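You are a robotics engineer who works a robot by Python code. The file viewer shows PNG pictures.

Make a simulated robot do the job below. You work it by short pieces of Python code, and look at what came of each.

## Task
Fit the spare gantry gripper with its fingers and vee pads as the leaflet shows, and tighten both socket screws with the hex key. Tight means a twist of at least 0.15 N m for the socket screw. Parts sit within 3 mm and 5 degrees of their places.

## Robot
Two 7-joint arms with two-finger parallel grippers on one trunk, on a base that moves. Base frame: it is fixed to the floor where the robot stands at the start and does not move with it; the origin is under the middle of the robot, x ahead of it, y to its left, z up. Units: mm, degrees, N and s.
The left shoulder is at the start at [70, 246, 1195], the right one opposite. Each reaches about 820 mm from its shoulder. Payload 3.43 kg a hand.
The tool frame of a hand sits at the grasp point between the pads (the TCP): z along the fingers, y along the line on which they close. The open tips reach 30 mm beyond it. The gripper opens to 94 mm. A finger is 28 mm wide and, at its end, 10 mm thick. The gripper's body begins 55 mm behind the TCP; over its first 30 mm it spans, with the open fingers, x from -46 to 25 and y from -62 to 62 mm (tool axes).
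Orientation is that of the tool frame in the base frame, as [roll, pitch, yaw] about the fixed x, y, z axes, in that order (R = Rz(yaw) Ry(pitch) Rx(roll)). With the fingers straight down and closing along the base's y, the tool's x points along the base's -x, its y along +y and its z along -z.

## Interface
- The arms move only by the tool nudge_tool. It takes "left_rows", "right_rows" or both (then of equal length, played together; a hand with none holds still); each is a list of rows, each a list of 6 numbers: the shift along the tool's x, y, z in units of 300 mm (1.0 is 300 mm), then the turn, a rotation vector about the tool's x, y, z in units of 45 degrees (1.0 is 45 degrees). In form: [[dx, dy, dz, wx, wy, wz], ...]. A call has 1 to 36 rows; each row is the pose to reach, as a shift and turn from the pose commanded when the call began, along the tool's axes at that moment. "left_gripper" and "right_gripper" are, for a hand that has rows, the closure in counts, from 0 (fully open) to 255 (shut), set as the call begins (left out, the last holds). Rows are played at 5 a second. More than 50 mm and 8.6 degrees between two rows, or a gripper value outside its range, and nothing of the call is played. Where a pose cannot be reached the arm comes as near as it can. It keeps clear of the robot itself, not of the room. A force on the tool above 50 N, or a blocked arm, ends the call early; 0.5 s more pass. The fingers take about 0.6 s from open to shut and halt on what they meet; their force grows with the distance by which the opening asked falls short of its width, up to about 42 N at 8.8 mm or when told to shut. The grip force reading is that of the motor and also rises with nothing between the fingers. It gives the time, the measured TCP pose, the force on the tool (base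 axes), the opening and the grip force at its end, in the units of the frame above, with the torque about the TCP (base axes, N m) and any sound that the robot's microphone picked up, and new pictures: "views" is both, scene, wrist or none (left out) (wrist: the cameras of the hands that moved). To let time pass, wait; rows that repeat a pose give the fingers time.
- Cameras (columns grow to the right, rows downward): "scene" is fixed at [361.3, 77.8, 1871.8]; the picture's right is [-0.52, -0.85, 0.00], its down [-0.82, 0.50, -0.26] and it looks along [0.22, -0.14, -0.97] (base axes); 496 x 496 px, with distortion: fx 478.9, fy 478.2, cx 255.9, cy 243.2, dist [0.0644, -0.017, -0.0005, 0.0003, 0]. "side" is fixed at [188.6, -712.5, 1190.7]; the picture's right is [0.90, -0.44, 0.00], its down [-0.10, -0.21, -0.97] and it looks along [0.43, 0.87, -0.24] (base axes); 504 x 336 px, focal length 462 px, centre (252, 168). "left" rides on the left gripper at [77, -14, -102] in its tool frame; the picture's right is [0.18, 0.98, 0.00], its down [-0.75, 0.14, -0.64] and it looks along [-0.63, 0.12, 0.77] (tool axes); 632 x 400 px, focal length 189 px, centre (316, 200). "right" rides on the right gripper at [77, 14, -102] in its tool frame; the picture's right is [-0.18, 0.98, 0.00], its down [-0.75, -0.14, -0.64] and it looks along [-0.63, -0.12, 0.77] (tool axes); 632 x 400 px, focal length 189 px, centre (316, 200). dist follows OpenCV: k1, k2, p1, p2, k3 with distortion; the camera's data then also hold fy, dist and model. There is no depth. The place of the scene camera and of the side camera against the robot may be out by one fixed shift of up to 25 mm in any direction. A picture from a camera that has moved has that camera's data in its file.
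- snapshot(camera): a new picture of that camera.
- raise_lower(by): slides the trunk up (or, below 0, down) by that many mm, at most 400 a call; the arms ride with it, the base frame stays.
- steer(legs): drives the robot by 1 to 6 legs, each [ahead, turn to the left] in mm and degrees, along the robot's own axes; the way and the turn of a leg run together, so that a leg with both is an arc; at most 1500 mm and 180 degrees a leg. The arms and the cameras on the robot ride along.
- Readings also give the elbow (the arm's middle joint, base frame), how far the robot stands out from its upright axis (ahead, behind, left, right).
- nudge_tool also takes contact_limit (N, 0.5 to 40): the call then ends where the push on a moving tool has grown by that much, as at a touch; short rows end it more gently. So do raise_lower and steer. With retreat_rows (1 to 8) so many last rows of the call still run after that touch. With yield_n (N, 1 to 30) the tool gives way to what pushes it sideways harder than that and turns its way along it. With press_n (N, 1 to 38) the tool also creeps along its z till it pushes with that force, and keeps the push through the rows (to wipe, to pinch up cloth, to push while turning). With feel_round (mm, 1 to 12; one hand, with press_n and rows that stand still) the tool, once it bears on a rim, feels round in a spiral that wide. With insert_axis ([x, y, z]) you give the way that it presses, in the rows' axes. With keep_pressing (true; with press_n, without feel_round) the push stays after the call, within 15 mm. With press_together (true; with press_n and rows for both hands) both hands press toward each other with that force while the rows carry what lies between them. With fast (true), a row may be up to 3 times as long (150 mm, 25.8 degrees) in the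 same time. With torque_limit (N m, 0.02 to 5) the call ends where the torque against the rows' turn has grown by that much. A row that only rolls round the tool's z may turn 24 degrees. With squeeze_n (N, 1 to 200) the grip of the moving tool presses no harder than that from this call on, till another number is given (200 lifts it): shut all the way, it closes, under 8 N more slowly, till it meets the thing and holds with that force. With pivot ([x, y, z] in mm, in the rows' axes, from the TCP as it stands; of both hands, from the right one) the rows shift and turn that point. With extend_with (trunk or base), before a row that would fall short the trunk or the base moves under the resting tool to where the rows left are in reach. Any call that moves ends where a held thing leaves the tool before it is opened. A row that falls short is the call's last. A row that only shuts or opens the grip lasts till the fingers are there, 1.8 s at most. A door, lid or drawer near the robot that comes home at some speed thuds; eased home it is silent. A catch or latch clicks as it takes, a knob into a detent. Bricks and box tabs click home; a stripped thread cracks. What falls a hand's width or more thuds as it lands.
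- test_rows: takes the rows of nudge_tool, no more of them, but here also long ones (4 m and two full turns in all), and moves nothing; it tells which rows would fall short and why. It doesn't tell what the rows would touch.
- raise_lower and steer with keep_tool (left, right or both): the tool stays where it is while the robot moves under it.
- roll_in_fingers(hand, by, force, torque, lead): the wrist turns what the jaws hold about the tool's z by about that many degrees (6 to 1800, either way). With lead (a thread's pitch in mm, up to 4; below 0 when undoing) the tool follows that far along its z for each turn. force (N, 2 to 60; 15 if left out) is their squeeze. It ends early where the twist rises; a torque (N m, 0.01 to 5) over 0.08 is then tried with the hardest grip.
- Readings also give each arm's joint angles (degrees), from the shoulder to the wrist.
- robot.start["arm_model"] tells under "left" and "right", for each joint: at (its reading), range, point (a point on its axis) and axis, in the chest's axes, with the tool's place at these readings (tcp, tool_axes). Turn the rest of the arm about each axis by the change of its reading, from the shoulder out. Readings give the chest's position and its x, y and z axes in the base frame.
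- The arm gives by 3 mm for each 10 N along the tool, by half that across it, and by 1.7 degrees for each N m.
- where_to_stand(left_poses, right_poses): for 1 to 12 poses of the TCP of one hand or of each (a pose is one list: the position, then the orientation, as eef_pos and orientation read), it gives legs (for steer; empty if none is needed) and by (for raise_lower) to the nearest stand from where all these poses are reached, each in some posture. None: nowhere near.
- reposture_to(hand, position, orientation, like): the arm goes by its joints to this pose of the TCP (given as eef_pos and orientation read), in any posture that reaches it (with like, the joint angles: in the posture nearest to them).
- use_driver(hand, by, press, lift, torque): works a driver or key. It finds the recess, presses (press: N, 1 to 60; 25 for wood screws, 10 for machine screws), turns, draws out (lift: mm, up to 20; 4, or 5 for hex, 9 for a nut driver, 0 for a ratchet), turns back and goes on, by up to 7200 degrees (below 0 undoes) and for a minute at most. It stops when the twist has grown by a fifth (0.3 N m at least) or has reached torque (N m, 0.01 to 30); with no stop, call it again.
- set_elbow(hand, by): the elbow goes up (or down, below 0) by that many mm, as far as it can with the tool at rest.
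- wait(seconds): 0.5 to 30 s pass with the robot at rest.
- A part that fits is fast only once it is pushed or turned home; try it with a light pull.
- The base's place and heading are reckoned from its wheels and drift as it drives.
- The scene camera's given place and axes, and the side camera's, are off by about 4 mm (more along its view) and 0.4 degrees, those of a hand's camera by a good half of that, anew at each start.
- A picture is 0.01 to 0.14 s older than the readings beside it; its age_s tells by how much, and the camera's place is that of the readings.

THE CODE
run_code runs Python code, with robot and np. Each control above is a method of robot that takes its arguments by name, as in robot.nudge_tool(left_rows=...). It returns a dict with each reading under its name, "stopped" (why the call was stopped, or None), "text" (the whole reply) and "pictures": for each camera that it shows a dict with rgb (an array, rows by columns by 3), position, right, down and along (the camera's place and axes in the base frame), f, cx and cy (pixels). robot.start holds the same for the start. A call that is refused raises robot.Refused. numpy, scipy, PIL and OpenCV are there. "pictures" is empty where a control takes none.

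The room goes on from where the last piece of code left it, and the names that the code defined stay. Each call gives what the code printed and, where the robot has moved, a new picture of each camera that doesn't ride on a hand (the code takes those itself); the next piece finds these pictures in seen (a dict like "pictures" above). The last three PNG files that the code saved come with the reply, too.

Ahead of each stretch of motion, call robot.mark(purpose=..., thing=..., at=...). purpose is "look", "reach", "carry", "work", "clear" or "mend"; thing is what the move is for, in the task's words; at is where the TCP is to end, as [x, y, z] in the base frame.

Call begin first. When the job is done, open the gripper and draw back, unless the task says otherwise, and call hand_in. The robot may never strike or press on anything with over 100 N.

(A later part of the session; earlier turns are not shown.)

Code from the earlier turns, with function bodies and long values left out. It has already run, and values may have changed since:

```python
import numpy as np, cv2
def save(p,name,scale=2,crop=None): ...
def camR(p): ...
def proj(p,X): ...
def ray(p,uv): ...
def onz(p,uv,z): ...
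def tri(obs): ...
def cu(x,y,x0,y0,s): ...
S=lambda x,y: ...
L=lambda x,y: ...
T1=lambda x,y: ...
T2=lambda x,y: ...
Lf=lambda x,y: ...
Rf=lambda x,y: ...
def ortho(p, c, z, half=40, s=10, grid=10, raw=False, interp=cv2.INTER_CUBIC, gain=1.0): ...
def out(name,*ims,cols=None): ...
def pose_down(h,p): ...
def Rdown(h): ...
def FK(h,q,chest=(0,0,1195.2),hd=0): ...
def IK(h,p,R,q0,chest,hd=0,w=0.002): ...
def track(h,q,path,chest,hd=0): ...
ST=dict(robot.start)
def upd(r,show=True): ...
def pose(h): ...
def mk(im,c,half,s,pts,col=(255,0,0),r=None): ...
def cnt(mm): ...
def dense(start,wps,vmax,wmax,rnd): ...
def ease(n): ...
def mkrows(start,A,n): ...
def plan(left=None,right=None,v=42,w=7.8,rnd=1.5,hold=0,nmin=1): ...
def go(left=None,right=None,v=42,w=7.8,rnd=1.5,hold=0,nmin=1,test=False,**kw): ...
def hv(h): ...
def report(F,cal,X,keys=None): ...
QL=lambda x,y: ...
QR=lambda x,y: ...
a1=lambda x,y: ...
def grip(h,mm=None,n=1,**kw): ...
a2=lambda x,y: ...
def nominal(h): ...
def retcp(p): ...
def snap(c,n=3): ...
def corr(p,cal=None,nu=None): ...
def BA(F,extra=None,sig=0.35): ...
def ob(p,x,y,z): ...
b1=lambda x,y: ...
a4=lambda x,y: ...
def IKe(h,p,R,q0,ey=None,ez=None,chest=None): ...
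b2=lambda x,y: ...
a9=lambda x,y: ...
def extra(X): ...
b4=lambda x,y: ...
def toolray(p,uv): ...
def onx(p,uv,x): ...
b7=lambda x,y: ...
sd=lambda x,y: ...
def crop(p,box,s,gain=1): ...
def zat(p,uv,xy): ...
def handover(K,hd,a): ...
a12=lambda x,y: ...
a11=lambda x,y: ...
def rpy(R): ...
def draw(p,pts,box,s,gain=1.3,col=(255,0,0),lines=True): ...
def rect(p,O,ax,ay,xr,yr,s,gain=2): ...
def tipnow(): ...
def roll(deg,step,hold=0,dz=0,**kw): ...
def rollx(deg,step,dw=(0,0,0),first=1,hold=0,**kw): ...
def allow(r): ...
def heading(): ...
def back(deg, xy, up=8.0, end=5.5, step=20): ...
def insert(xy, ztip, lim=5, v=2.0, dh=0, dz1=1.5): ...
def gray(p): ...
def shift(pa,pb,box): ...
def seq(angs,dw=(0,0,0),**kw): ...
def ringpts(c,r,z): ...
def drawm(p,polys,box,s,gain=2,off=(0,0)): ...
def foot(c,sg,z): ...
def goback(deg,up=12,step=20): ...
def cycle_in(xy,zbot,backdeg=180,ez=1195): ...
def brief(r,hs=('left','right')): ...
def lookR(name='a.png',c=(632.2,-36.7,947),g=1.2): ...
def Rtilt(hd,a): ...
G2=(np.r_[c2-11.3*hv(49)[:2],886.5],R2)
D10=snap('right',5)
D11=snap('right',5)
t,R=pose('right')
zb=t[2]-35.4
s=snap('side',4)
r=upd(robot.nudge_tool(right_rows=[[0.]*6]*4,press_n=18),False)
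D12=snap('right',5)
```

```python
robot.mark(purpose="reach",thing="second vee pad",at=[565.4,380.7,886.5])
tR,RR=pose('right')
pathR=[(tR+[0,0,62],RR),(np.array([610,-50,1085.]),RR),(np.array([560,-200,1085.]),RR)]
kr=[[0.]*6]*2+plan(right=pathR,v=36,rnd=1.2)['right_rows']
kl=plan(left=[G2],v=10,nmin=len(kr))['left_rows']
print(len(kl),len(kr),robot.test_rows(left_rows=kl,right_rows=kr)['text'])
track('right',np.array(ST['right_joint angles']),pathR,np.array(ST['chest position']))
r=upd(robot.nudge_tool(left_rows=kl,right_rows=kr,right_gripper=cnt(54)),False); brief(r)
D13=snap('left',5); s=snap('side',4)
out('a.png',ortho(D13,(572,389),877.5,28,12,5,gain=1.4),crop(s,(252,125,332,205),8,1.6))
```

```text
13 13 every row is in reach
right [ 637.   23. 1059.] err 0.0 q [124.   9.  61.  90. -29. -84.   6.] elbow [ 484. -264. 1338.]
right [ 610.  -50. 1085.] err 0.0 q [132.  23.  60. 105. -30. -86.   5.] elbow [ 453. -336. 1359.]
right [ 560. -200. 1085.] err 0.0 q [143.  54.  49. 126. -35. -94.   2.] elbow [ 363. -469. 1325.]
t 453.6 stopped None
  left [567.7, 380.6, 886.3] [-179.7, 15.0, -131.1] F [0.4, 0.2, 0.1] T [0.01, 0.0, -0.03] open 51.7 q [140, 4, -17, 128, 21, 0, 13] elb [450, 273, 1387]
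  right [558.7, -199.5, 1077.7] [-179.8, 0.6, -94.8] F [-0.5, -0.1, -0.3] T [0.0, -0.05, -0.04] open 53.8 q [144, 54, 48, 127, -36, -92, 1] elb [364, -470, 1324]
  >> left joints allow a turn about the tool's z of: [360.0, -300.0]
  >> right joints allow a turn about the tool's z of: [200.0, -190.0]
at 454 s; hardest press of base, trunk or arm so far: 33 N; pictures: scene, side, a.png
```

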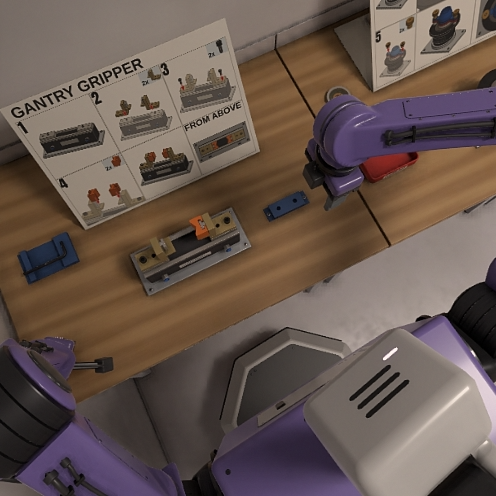

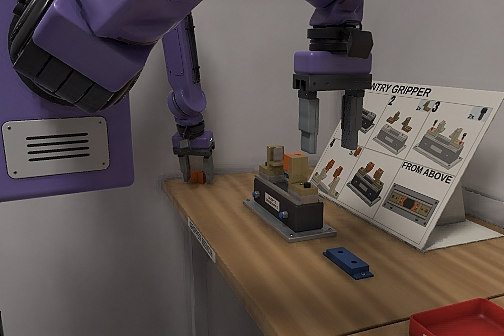

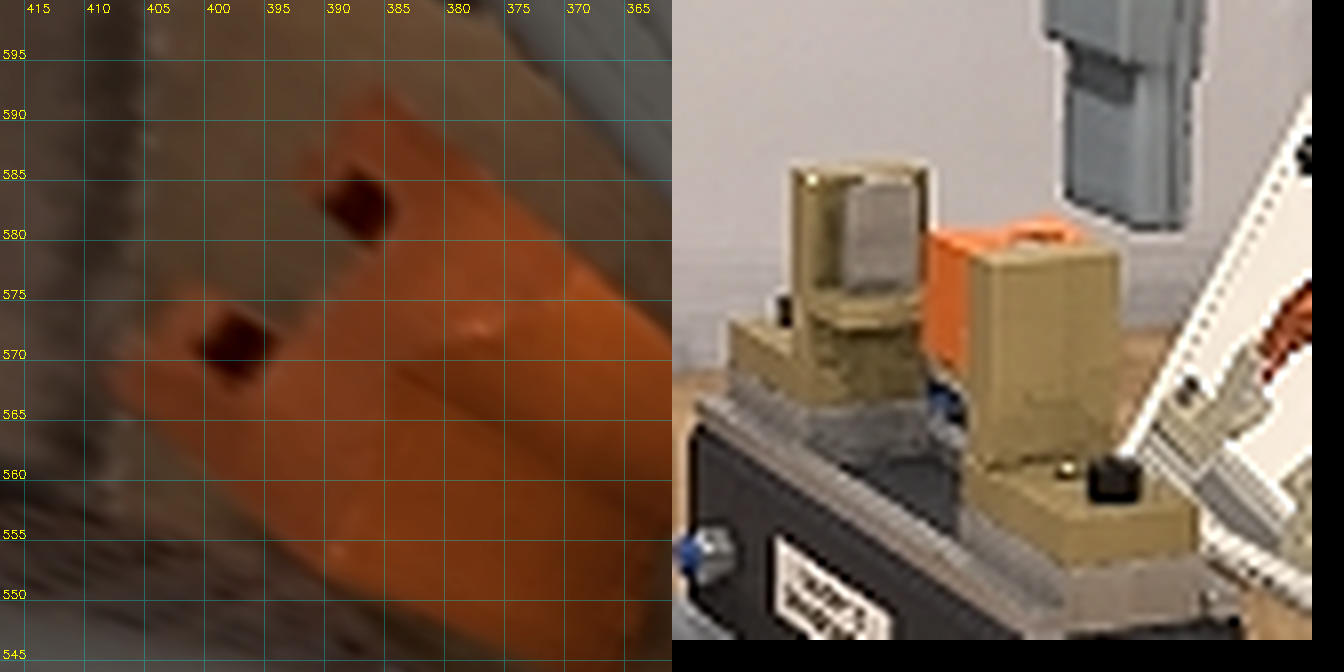

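```python
t,R=pose('left')
r=go(left=[(t+[-2.2,-1.3,0],R)],v=3)
D14=snap('left',5)
t,R=pose('left')
r=grip('left',n=2); print(r['left_grip_force'])
D15=snap('left',6)
out('a.png',ortho(D14,(572,389),877.5,28,11,5,gain=2),ortho(D15,(572,389),877.5,28,11,5,gain=2),crop(D15,(272,110,360,198),7,2))
```

```text
t 454.3 stopped None
  left [566.0, 379.8, 885.9] [-179.7, 15.0, -131.1] F [0.1, -0.1, 0.5] T [0.0, 0.02, -0.01] open 51.7 q [140, 4, -17, 128, 21, 1, 13] elb [450, 273, 1387]
  >> left joints allow a turn about the tool's z of: [360.0, -280.0]
t 455.2 stopped None
  left [565.0, 380.2, 885.1] [-179.9, 15.1, -131.1] F [0.0, -0.6, 0.4] T [0.01, 0.02, 0.0] open 32.8 q [140, 4, -17, 128, 22, 0, 13] elb [449, 271, 1385]
  >> left joints allow a turn about the tool's z of: [360.0, -280.0]
42.5
at 455 s; hardest press of base, trunk or arm so far: 33 N; pictures: scene, side, a.png
```

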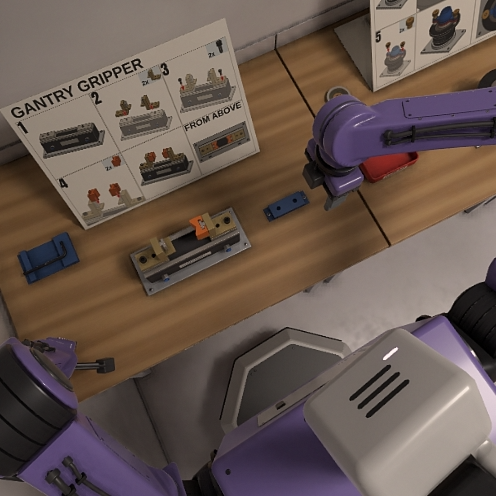

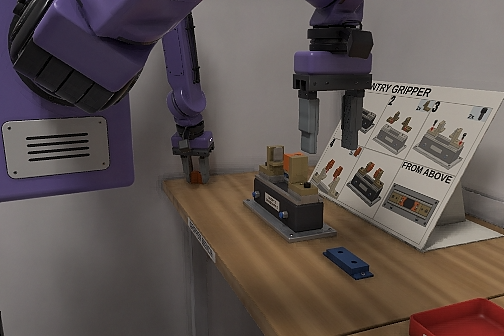

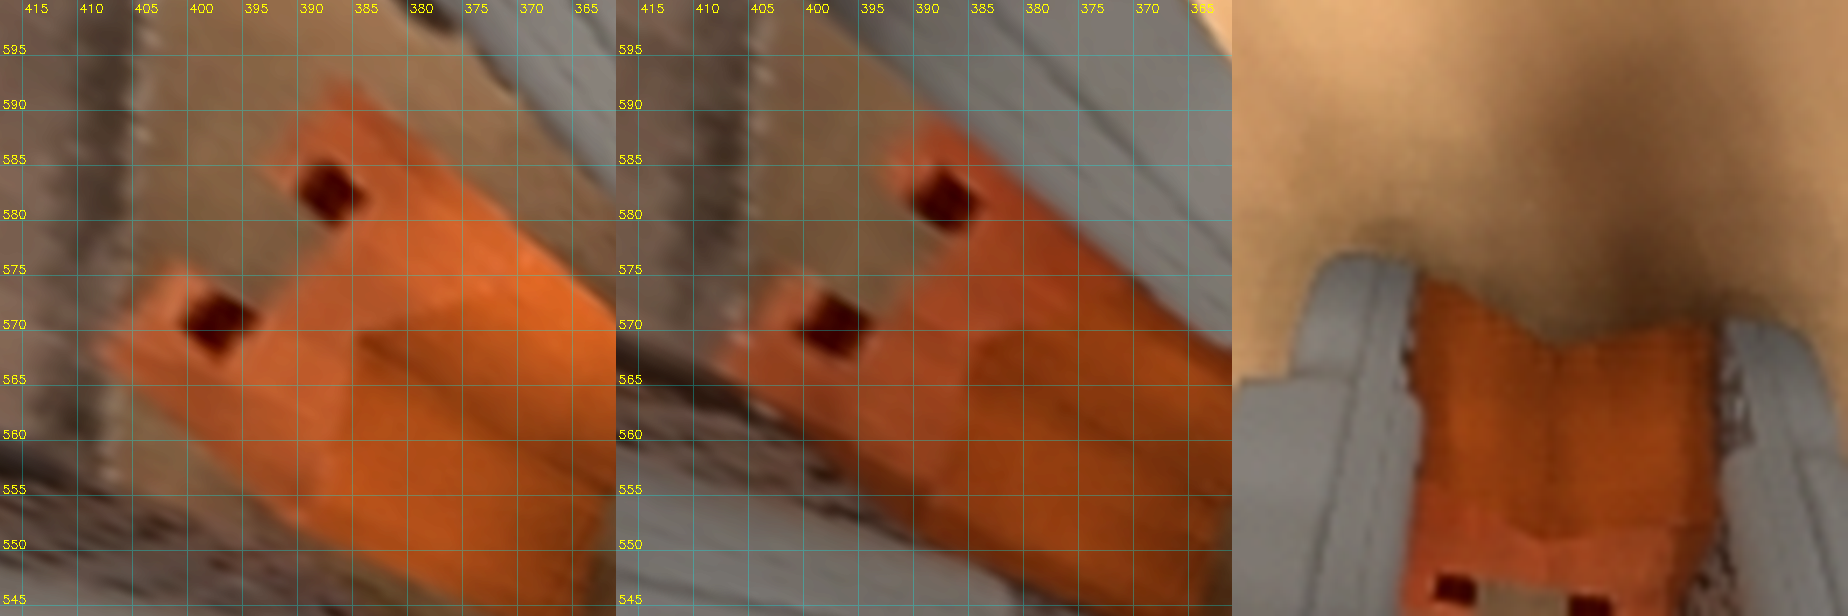

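```python
t,R=pose('left'); CH=np.array(ST['chest position'])
padL_face=R.T@(np.array([580.1,397.05,877.5])-t); print('slot face top centre in tool',padL_face)
lift=(t+np.array([-14,-22,70]),R)
q0=track('left',np.array(ST['left_joint angles']),[lift],CH)
hovP=(np.array([641.4,74.6,1054.]),Rtilt(265.1,15))
q1,e,el=IKe('left',hovP[0],hovP[1],np.array([143,-2,35,98,-16,-75,158.]),ey=215); print(q1.round(0),e,el)
for u in np.linspace(0,1,11):
    q=q0+(q1-q0)*u; p,Rq,pts=FK('left',q,CH)
    cam=p+Rq@np.array([77,-14,-102]); pad=p+Rq@np.array([-12,0,40])
    body=[p+Rq@np.array([x,y,-55]) for x in(-46,25) for y in(-62,62)]
    print('%.1f'%u,p.round(0),np.round(rpy(Rq)),'pad',pad.round(0),'cam',cam.round(0),'bodymaxy %.0f'%max(b[1] for b in body),'el',pts[3].round(0))
track('left',q1,[(hovP[0]+[0,0,-58],hovP[1])],CH)
```

```text
slot face top centre in tool [-19.86  -0.28  13.23]
left [551. 358. 955.] err 0.0 q [154.  -6. -17. 136.  25. -11.  18.] elbow [ 390.  224. 1433.]
[146.  -3.  35.  97. -12. -76. 156.] 1.0980184096524873e-05 [ 420.42  215.   1410.39]
0.0 [551. 358. 955.] [-180.   15. -131.] pad [566. 375. 920.] cam [ 495.  273. 1034.] bodymaxy 422 el [ 390.  224. 1433.]
0.1 [567. 321. 952.] [-178.   10. -129.] pad [580. 335. 915.] cam [ 517.  241. 1039.] bodymaxy 389 el [ 394.  223. 1430.]
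0.2 [580. 285. 952.] [-179.    6. -126.] pad [590. 298. 913.] cam [ 537.  208. 1045.] bodymaxy 355 el [ 398.  222. 1428.]
0.3 [589. 251. 954.] [-180.    3. -124.] pad [596. 263. 915.] cam [ 555.  175. 1052.] bodymaxy 322 el [ 401.  221. 1425.]
0.4 [596. 220. 960.] [ 178.    1. -121.] pad [601. 231. 920.] cam [ 570.  143. 1060.] bodymaxy 289 el [ 405.  220. 1423.]
0.5 [602. 191. 968.] [ 176.    1. -118.] pad [605. 203. 928.] cam [ 584.  111. 1067.] bodymaxy 257 el [ 408.  219. 1420.]
0.6 [608. 164. 979.] [ 174.    2. -114.] pad [610. 178. 940.] cam [ 597.   80. 1076.] bodymaxy 226 el [ 411.  218. 1418.]
0.7 [615. 139. 993.] [ 173.    5. -111.] pad [616. 155. 955.] cam [ 610.   50. 1086.] bodymaxy 196 el [ 413.  217. 1416.]
0.8 [ 623.  116. 1010.] [ 174.    8. -106.] pad [623. 134. 973.] cam [ 622.   22. 1098.] bodymaxy 167 el [ 416.  216. 1414.]
0.9 [ 632.   95. 1031.] [ 176.   12. -101.] pad [633. 115. 994.] cam [ 634.   -4. 1113.] bodymaxy 138 el [ 418.  216. 1412.]
1.0 [ 641.   75. 1054.] [-180.   15.  -95.] pad [ 643.   96. 1018.] cam [ 647.  -27. 1133.] bodymaxy 110 el [ 420.  215. 1410.]
left [641.  75. 996.] err 0.0 q [140.  -6.  32.  98. -18. -67. 156.] elbow [ 442.  201. 1389.]
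at 455 s; hardest press of base, trunk or arm so far: 33 N; pictures: none, as the robot has not moved
```

```python
qn=np.array(ST['left_joint angles'])
def jp(q0,q1):
    for u in np.linspace(0,1,9):
        q=q0+(q1-q0)*u; p,Rq,pts=FK('left',q,CH)
        pad=p+Rq@np.array([-12,0,40])
        print('   %.2f'%u,p.round(0),np.round(rpy(Rq)),'pad',pad.round(0),'el',pts[3].round(0))
for mid in [(np.array([630,320,1075.]),Rtilt(235,15)),(np.array([650,300,1085.]),Rtilt(240,15))]:
    q0=track('left',qn,[(t+np.array([-4,-14,45]),R),mid],CH)
    jp(q0,q1)
print('rows only')
track('left',qn,[(t+np.array([-4,-14,45]),R),(np.array([640,300,1040.]),Rtilt(229,15)),(np.array([650,200,1060.]),Rtilt(235,15)),(np.array([645,110,1062.]),Rtilt(255,15)),hovP],CH)
```

```text
left [561. 366. 930.] err 0.0 q [148.  -3. -17. 132.  24.  -7.  16.] elbow [ 415.  240. 1417.]
left [ 630.  320. 1075.] err 0.0 q [162. -21. -17. 119.  33. -47.  44.] elbow [ 349.  150. 1437.]
   0.00 [ 630.  320. 1075.] [-180.   15. -125.] pad [ 643.  338. 1039.] el [ 349.  150. 1437.]
   0.12 [ 630.  285. 1055.] [ 177.   11. -123.] pad [ 639.  303. 1019.] el [ 359.  158. 1435.]
   0.25 [ 629.  252. 1041.] [ 174.    9. -120.] pad [ 635.  270. 1003.] el [ 369.  166. 1433.]
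   0.38 [ 628.  220. 1031.] [ 172.    9. -117.] pad [631. 238. 994.] el [ 379.  174. 1430.]
   0.50 [ 627.  189. 1026.] [ 170.   10. -114.] pad [628. 208. 989.] el [ 388.  182. 1427.]
   0.62 [ 628.  158. 1026.] [ 170.   11. -111.] pad [628. 179. 989.] el [ 397.  190. 1423.]
   0.75 [ 630.  129. 1030.] [ 172.   13. -106.] pad [631. 151. 994.] el [ 405.  198. 1419.]
   0.88 [ 635.  101. 1040.] [ 175.   15. -101.] pad [ 636.  123. 1004.] el [ 413.  206. 1415.]
   1.00 [ 641.   75. 1054.] [-180.   15.  -95.] pad [ 643.   96. 1018.] el [ 420.  215. 1410.]
left [561. 366. 930.] err 0.0 q [148.  -3. -17. 132.  24.  -7.  16.] elbow [ 415.  240. 1417.]
left [ 650.  300. 1085.] err 0.0 q [161. -23. -15. 113.  34. -52.  55.] elbow [ 356.  140. 1430.]
   0.00 [ 650.  300. 1085.] [-180.   15. -120.] pad [ 661.  319. 1049.] el [ 356.  140. 1430.]
   0.12 [ 646.  269. 1064.] [ 177.   12. -118.] pad [ 654.  288. 1027.] el [ 365.  149. 1429.]
   0.25 [ 642.  239. 1048.] [ 174.   11. -116.] pad [ 646.  258. 1011.] el [ 374.  158. 1427.]
   0.38 [ 638.  210. 1037.] [ 171.   11. -114.] pad [ 640.  229. 1000.] el [ 383.  167. 1425.]
   0.50 [ 635.  181. 1031.] [ 170.   11. -111.] pad [635. 202. 994.] el [ 391.  176. 1423.]
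   0.62 [ 633.  153. 1029.] [ 171.   13. -108.] pad [633. 174. 993.] el [ 399.  186. 1420.]
   0.75 [ 634.  126. 1033.] [ 172.   14. -105.] pad [634. 148. 997.] el [ 407.  195. 1417.]
   0.88 [ 637.  100. 1041.] [ 175.   15. -100.] pad [ 637.  122. 1006.] el [ 414.  205. 1414.]
   1.00 [ 641.   75. 1054.] [-180.   15.  -95.] pad [ 643.   96. 1018.] el [ 420.  215. 1410.]
rows only
left [561. 366. 930.] err 0.0 q [148.  -3. -17. 132.  24.  -7.  16.] elbow [ 415.  240. 1417.]
left [ 640.  300. 1040.] err 0.0 q [158. -20. -13. 119.  32. -40.  39.] elbow [ 367.  154. 1430.]
left [ 650.  200. 1060.] err 0.0 q [163. -23.   2. 113.  24. -49.  70.] elbow [ 345.  131. 1431.]
left [ 645.  110. 1062.] err 0.0 q [160. -23.  15. 103.  18. -63. 114.] elbow [ 355.  125. 1423.]
left [ 641.   75. 1054.] err 0.0 q [156. -23.  19.  97.  16. -68. 132.] elbow [ 369.  123. 1415.]
at 455 s; hardest press of base, trunk or arm so far: 33 N; pictures: none, as the robot has not moved
```

```python
lift=(t+np.array([-4,-14,45]),R)
q0=track('left',qn,[lift],CH)
for mid,ey in [((np.array([635,200,1075.]),Rtilt(255,15)),300),((np.array([640,150,1095.]),Rtilt(260,15)),270),((np.array([635,200,1075.]),Rtilt(255,15)),330)]:
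    qm,e,el=IKe('left',mid[0],mid[1],np.array([155,10,20,115,-25,-60,130.]),ey=ey); print('mid',qm.round(0),'%.2f'%e,el.round(0))
    jp(q0,qm)
    track('left',qm,[(hovP[0]+[0,10,8],hovP[1]),hovP,(hovP[0]+[0,0,-58],hovP[1]),(hovP[0]+[0,0,20],hovP[1])],CH)
```

```text
left [561. 366. 930.] err 0.0 q [148.  -3. -17. 132.  24.  -7.  16.] elbow [ 415.  240. 1417.]
mid [156.  13.  24. 112. -23. -70. 137.] 0.00 [ 378.  300. 1435.]
   0.00 [561. 366. 930.] [-180.   15. -131.] pad [576. 383. 895.] el [ 415.  240. 1417.]
   0.12 [571. 324. 931.] [-177.    8. -129.] pad [583. 337. 893.] el [ 411.  248. 1419.]
   0.25 [577. 288. 938.] [-177.    3. -126.] pad [587. 298. 898.] el [ 407.  255. 1422.]
   0.38 [582. 259. 950.] [-179.   -1. -124.] pad [589. 268. 909.] el [ 403.  263. 1425.]
   0.50 [587. 236. 966.] [ 179.   -2. -122.] pad [592. 246. 926.] el [ 399.  270. 1427.]
   0.62 [594. 220. 987.] [ 176.   -1. -119.] pad [598. 232. 946.] el [ 394.  278. 1429.]
   0.75 [ 604.  210. 1011.] [ 175.    3. -115.] pad [608. 224. 972.] el [ 389.  285. 1431.]
   0.88 [ 618.  203. 1040.] [ 176.    9. -111.] pad [ 622.  221. 1003.] el [ 383.  292. 1433.]
   1.00 [ 635.  200. 1075.] [-180.   15. -105.] pad [ 641.  221. 1039.] el [ 378.  300. 1435.]
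left [ 641.   85. 1062.] err 0.0 q [149.  -4.  32.  98.  -9. -75. 153.] elbow [ 410.  212. 1418.]
left [ 641.   75. 1054.] err 0.0 q [148.  -5.  32.  97.  -9. -74. 153.] elbow [ 414.  204. 1414.]
left [641.  75. 996.] err 0.0 q [142.  -8.  30.  98. -14. -65. 153.] elbow [ 436.  190. 1392.]
left [ 641.   75. 1074.] err 0.0 q [149.  -4.  33.  97.  -7. -77. 153.] elbow [ 407.  208. 1420.]
mid [154.   8.  29. 105. -15. -77. 145.] 0.00 [ 386.  270. 1435.]
   0.00 [561. 366. 930.] [-180.   15. -131.] pad [576. 383. 895.] el [ 415.  240. 1417.]
   0.12 [576. 319. 932.] [-177.    8. -128.] pad [589. 332. 894.] el [ 412.  244. 1419.]
   0.25 [586. 277. 940.] [-177.    2. -125.] pad [596. 287. 900.] el [ 410.  248. 1421.]
   0.38 [593. 241. 954.] [-179.   -1. -123.] pad [600. 250. 914.] el [ 406.  251. 1423.]
   0.50 [599. 213. 973.] [ 178.   -2. -119.] pad [603. 222. 932.] el [ 403.  255. 1425.]
   0.62 [606. 190. 996.] [ 176.   -1. -116.] pad [608. 202. 956.] el [ 399.  259. 1427.]
   0.75 [ 615.  173. 1024.] [ 174.    3. -112.] pad [617. 188. 985.] el [ 395.  262. 1430.]
   0.88 [ 627.  160. 1057.] [ 176.    9. -107.] pad [ 629.  178. 1019.] el [ 391.  266. 1432.]
   1.00 [ 640.  150. 1095.] [-180.   15. -100.] pad [ 644.  172. 1059.] el [ 386.  270. 1435.]
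left [ 641.   85. 1062.] err 0.0 q [148.  -3.  33.  98. -10. -75. 154.] elbow [ 412.  216. 1417.]
left [ 641.   75. 1054.] err 0.0 q [147.  -4.  33.  97. -10. -75. 154.] elbow [ 416.  208. 1413.]
left [641.  75. 996.] err 0.0 q [141.  -7.  31.  98. -16. -66. 155.] elbow [ 438.  194. 1391.]
left [ 641.   75. 1074.] err 0.0 q [149.  -3.  34.  97.  -8. -78. 154.] elbow [ 409.  212. 1419.]
mid [153.  20.  29. 112. -29. -76. 144.] 0.00 [ 388.  330. 1420.]
   0.00 [561. 366. 930.] [-180.   15. -131.] pad [576. 383. 895.] el [ 415.  240. 1417.]
   0.12 [567. 319. 927.] [-178.    7. -129.] pad [579. 331. 888.] el [ 413.  252. 1418.]
   0.25 [570. 279. 931.] [-178.    0. -127.] pad [578. 288. 891.] el [ 411.  263. 1419.]
   0.38 [571. 247. 943.] [ 180.   -4. -125.] pad [576. 255. 902.] el [ 408.  274. 1420.]
   0.50 [575. 225. 959.] [ 177.   -5. -123.] pad [577. 233. 918.] el [ 405.  285. 1421.]
   0.62 [582. 211. 980.] [ 174.   -3. -120.] pad [584. 221. 940.] el [ 401.  297. 1421.]
   0.75 [ 595.  203. 1006.] [ 173.    1. -117.] pad [597. 216. 966.] el [ 397.  308. 1421.]
   0.88 [ 613.  199. 1037.] [ 175.    8. -112.] pad [616. 217. 999.] el [ 393.  319. 1421.]
   1.00 [ 635.  200. 1075.] [-180.   15. -105.] pad [ 641.  221. 1039.] el [ 388.  330. 1420.]
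left [ 641.   85. 1062.] err 0.0 q [145.   2.  37.  98. -16. -79. 159.] elbow [ 423.  236. 1410.]
left [ 641.   75. 1054.] err 0.0 q [144.  -0.  37.  97. -16. -78. 160.] elbow [ 428.  227. 1406.]
left [641.  75. 996.] err 0.0 q [138.  -3.  34.  98. -21. -69. 160.] elbow [ 449.  215. 1384.]
left [ 641.   75. 1074.] err 0.0 q [146.   1.  38.  97. -13. -81. 160.] elbow [ 421.  231. 1412.]
at 455 s; hardest press of base, trunk or arm so far: 33 N; pictures: none, as the robot has not moved
```

```python
robot.mark(purpose="carry",thing="second vee pad",at=[641.4,74.6,1054])
mid=(np.array([635,205,1075.]),Rtilt(255,15))
qm,e,el=IKe('left',mid[0],mid[1],np.array([155,10,20,115,-25,-60,130.]),ey=305)
r=go(left=[(t+np.array([-1,-3,20]),R),(t+np.array([-4,-14,50]),R)],v=18)
if not r['stopped']:
    r=upd(robot.reposture_to(hand='left',position=[float(x) for x in mid[0]],orientation=[float(x) for x in rpy(mid[1])],like=[float(x) for x in qm]),False); brief(r,['left'])
    if not r['stopped'] and r['left_opening']>30:
        r=go(left=[(hovP[0]+[0,15,10],hovP[1]),hovP],v=30)
        D16=snap('left',6)
        out('a.png',crop(D16,(236,50,396,210),6,1.4))
```

```text
t 456.6 stopped None
  left [561.2, 365.5, 936.2] [-179.9, 15.1, -131.1] F [0.5, 0.6, -0.3] T [0.0, -0.02, -0.01] open 32.8 q [150, -4, -18, 133, 25, -8, 17] elb [412, 232, 1422]
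  >> left joints allow a turn about the tool's z of: [290.0, -120.0]
t 459.6 stopped None
  left [634.8, 205.0, 1076.2] [-180.0, 14.8, -105.0] F [-0.3, 0.0, 0.5] T [-0.02, 0.02, -0.03] open 32.8 q [155, 18, 26, 112, -28, -74, 141] elb [385, 325, 1424]
t 461.3 stopped None
  left [640.3, 74.0, 1052.7] [179.9, 15.2, -94.8] F [0.2, 0.4, -0.5] T [0.02, -0.04, 0.01] open 32.8 q [146, -3, 34, 98, -12, -75, 156] elb [423, 217, 1412]
  >> left joints allow a turn about the tool's z of: [360.0, -30.0]
at 461 s; hardest press of base, trunk or arm so far: 33 N; pictures: scene, side, a.png
```

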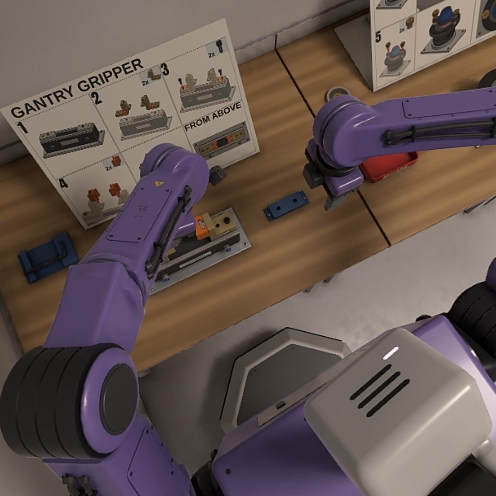

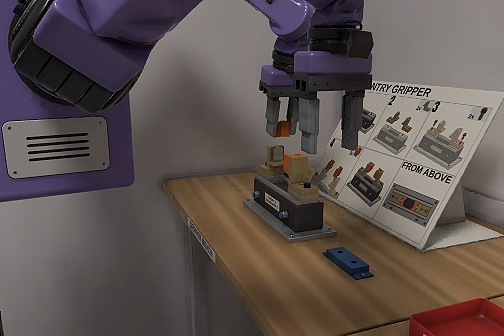

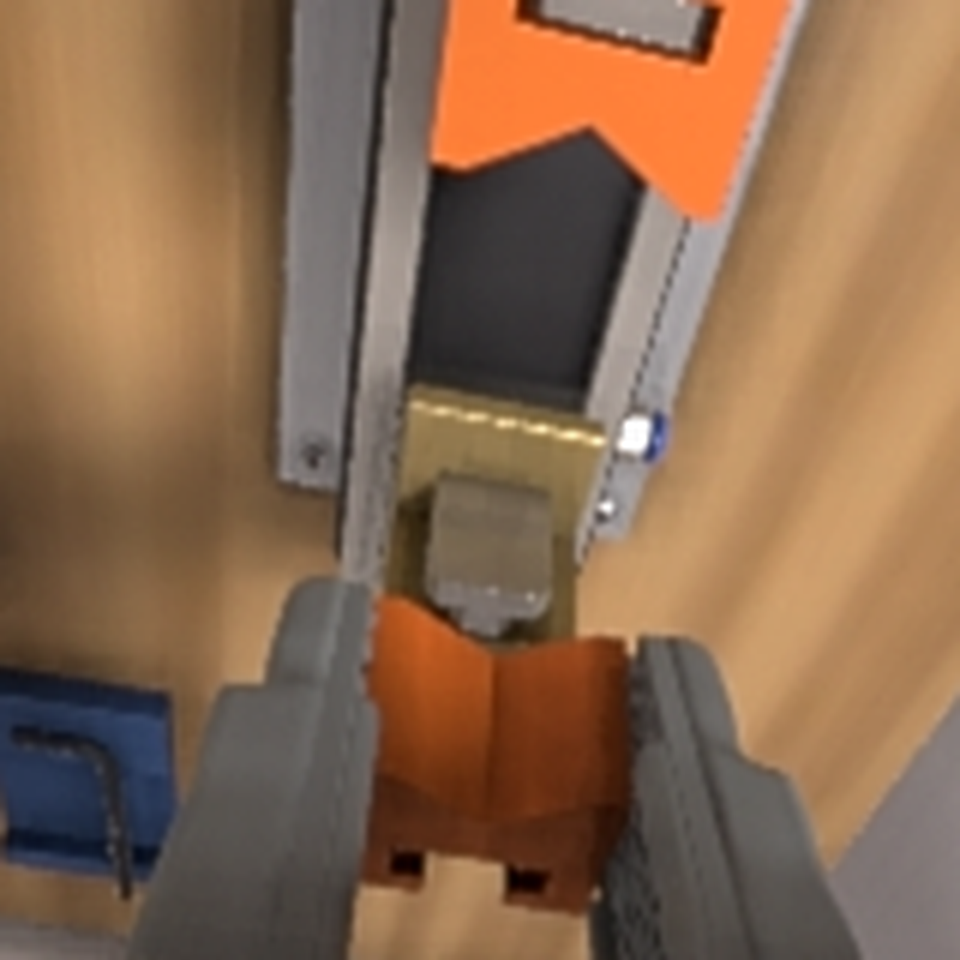

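```python
t,R=pose('left'); zt=t[2]-7.9; zb=zt-28; print(t,D16['position'],zt,zb)
out('a.png',ortho(D16,(642,88),989.3,22,14,5,gain=1.8),ortho(D16,(642,88),zb,22,14,5,gain=1.8),ortho(D16,(642,88),zt,22,14,5,gain=2.2))
out('b.png',ortho(D16,(642,88),961.6,22,14,5,gain=1.6),ortho(D16,(636,12),989.5,22,14,5,gain=1.0))
```

```text
[ 640.3   74.  1052.7] [ 645.97  -27.88 1130.92] 1044.8 1016.8
at 461 s; hardest press of base, trunk or arm so far: 33 N; pictures: a.png, b.png
```

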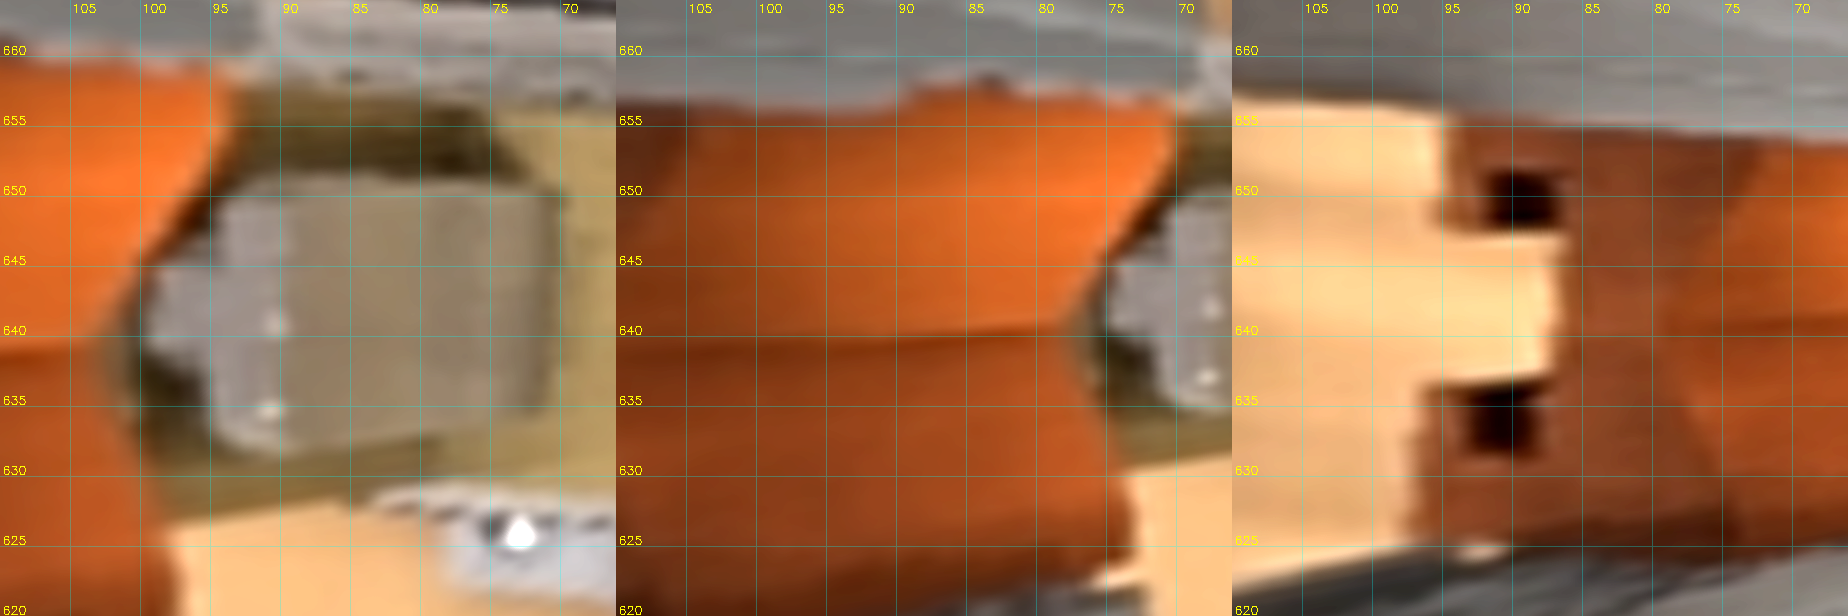

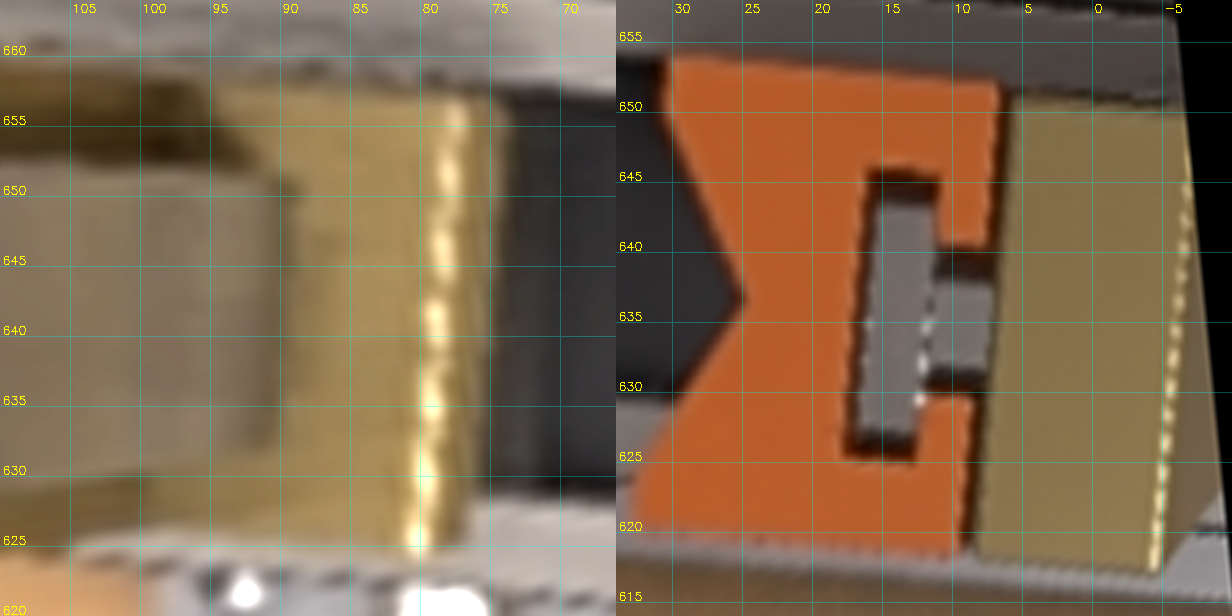

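```python
robot.mark(purpose="carry",thing="second vee pad",at=[641,76.4,997])
t16=t.copy()
r=go(left=[(t+[0.5,2.3,-22.5],Rtilt(265.1,15.1))],v=6)
D17=snap('left',6)
t,R=pose('left'); zt=t[2]-7.9; zb=zt-28; print(t,D17['position'],zt,zb)
out('a.png',ortho(D17,(642,88),961.6,22,14,5,gain=1.8),ortho(D17,(642,88),zb,22,14,5,gain=1.8),ortho(D17,(642,88),zt,22,14,5,gain=2.2))
out('b.png',crop(D17,(256,80,376,210),6,1.6),ortho(D17,(636,12),989.5,22,14,5,gain=1.0))
```

```text
t 462.9 stopped None
  left [643.0, 77.3, 1029.5] [179.9, 15.1, -94.8] F [-0.5, 0.0, -0.3] T [-0.05, -0.01, 0.0] open 32.8 q [144, -4, 33, 98, -14, -72, 156] elb [430, 209, 1402]
  >> left joints allow a turn about the tool's z of: [360.0, -30.0]
[ 643.    77.3 1029.5] [ 648.68  -24.44 1107.9 ] 1021.6 993.6
at 463 s; hardest press of base, trunk or arm so far: 33 N; pictures: scene, side, a.png, b.png
```

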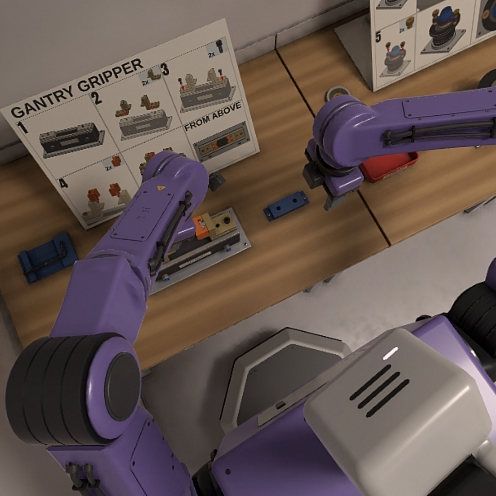

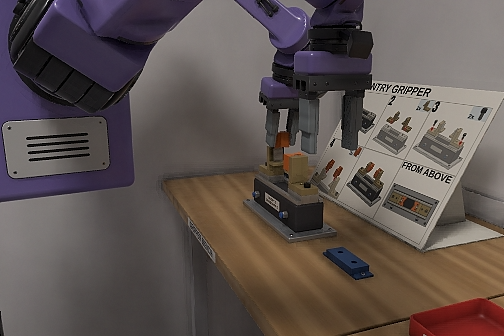

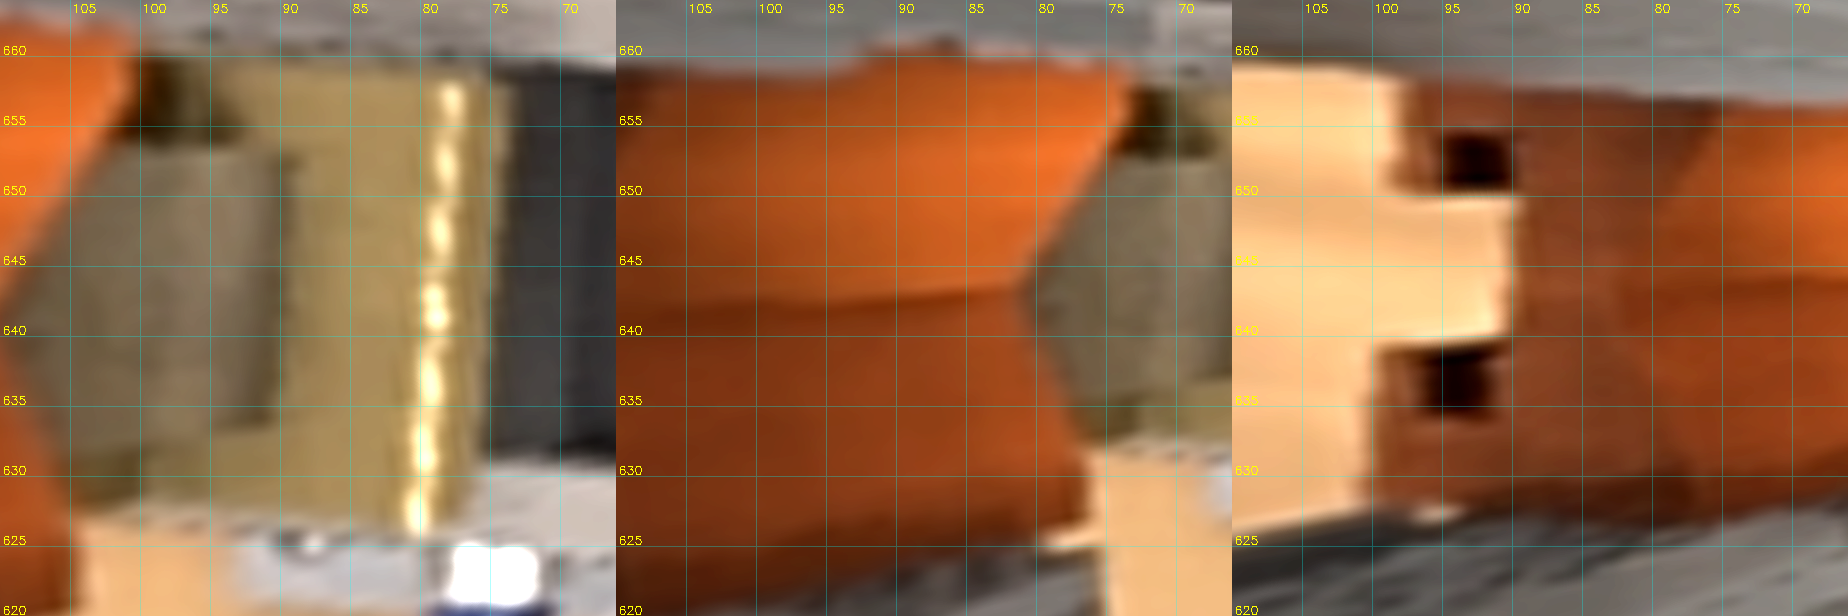

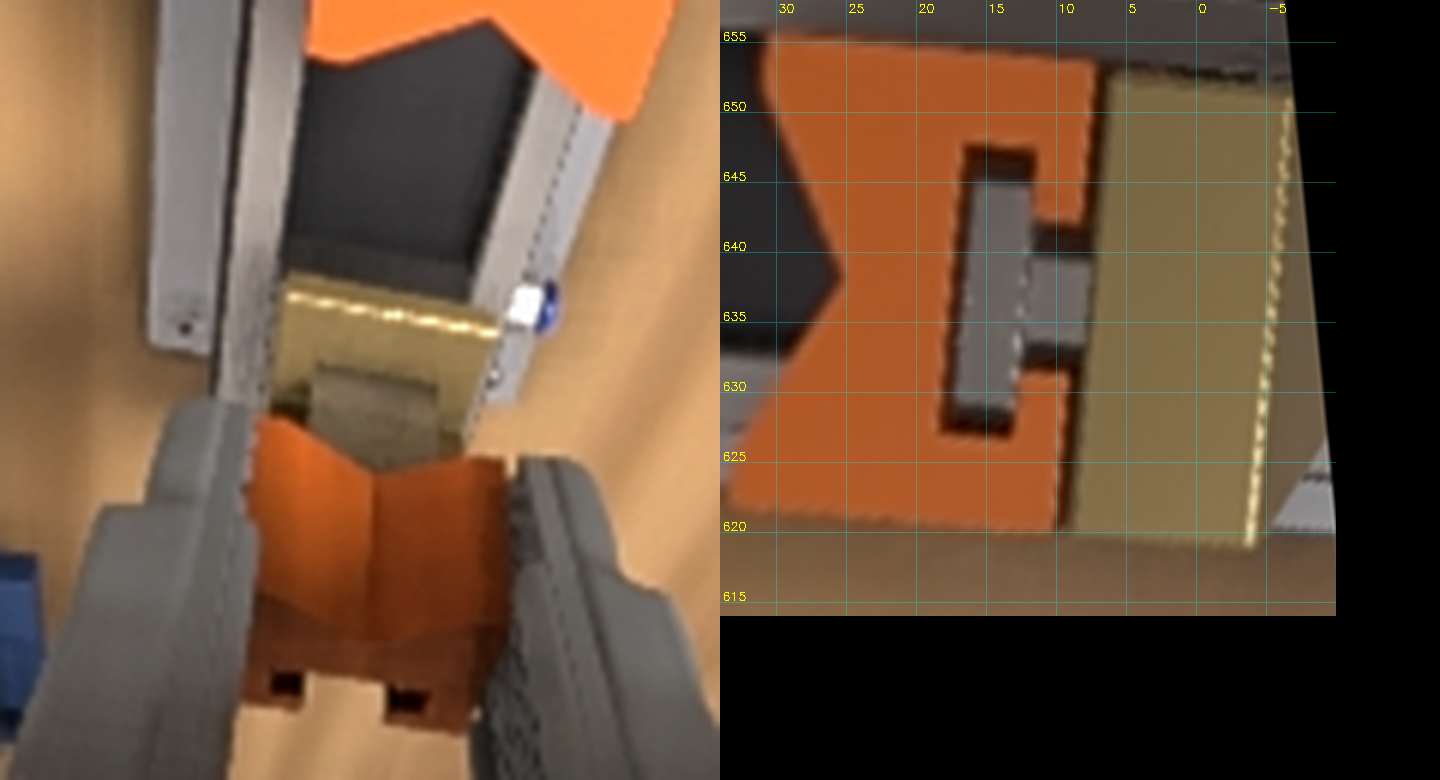

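```python
t,R=pose('left')
r=go(left=[(t+[-0.5,-0.5,-1.5],R),(t+[-0.5,-0.5,-14],R)],v=2.2,rnd=0.3,contact_limit=4)
D18=snap('left',6)
t,R=pose('left'); zt=t[2]-7.9; zb=zt-28; print(t,zt,zb)
out('a.png',ortho(D18,(642,88),961.6,22,14,5,gain=1.8),ortho(D18,(642,88),zt,22,14,5,gain=2.2),ortho(D18,(636,12),989.5,22,14,5,gain=1.0))
```

```text
t 464.2 stopped stopped in row 4 (left hand): the force on the tool changed by as much as was asked; the commanded pose now lies on the row's line, as far along as the tool got
  left [643.9, 77.0, 1027.4] [179.9, 15.1, -94.8] F [-1.3, 0.0, -0.3] T [-0.04, -0.04, -0.02] open 32.8 q [144, -4, 33, 98, -14, -71, 156] elb [430, 205, 1401]
  >> left joints allow a turn about the tool's z of: [360.0, -30.0]
[ 643.9   77.  1027.4] 1019.5000000000001 991.5000000000001
at 464 s; hardest press of base, trunk or arm so far: 33 N; pictures: scene, side, a.png
```

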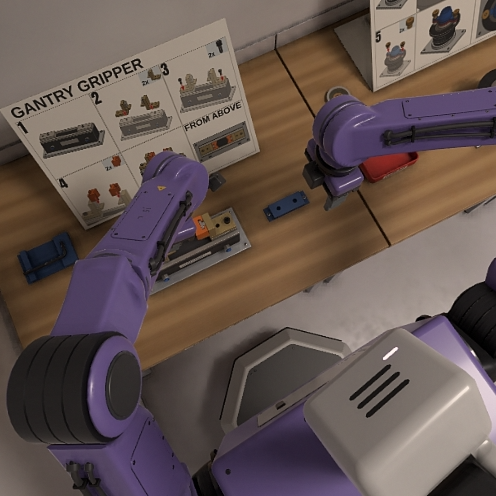

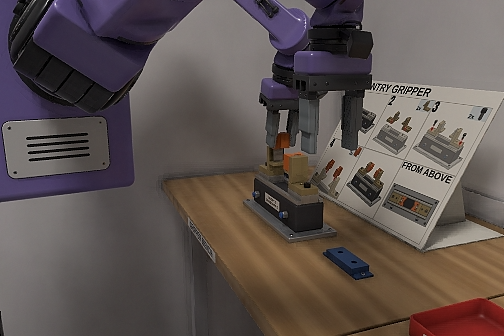

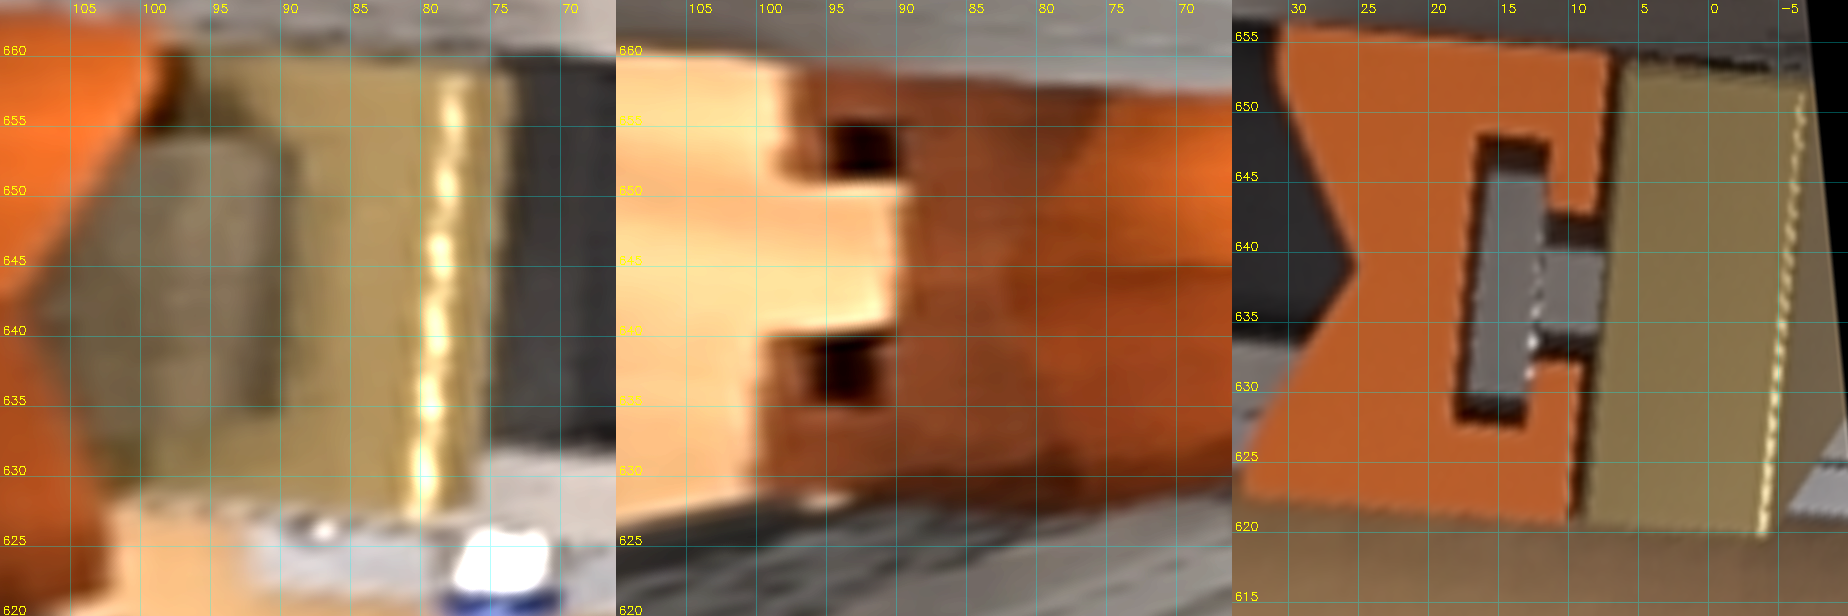

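```python
t,R=pose('left')
r=go(left=[(t+[-0.8,-1.3,0.4],R),(t+[-0.8,-1.3,-11],R)],v=1.6,rnd=0.3,contact_limit=4)
D19=snap('left',6)
t,R=pose('left'); zt=t[2]-7.9; zb=zt-28; print(t,zt,zb)
out('a.png',ortho(D19,(642,88),961.6,22,14,5,gain=1.8),ortho(D19,(642,88),zt,22,14,5,gain=2.2),ortho(D19,(636,12),989.5,22,14,5,gain=1.0))
```

```text
t 465.7 stopped stopped in row 5 (left hand): the force on the tool changed by as much as was asked; the commanded pose now lies on the row's line, as far along as the tool got
  left [641.0, 75.5, 1027.2] [179.9, 15.2, -94.8] F [-0.7, 0.2, -0.1] T [0.01, -0.03, 0.02] open 32.8 q [144, -4, 33, 98, -14, -71, 156] elb [428, 206, 1404]
  >> left joints allow a turn about the tool's z of: [360.0, -30.0]
[ 641.    75.5 1027.2] 1019.3000000000001 991.3000000000001
at 466 s; hardest press of base, trunk or arm so far: 33 N; pictures: scene, side, a.png
```

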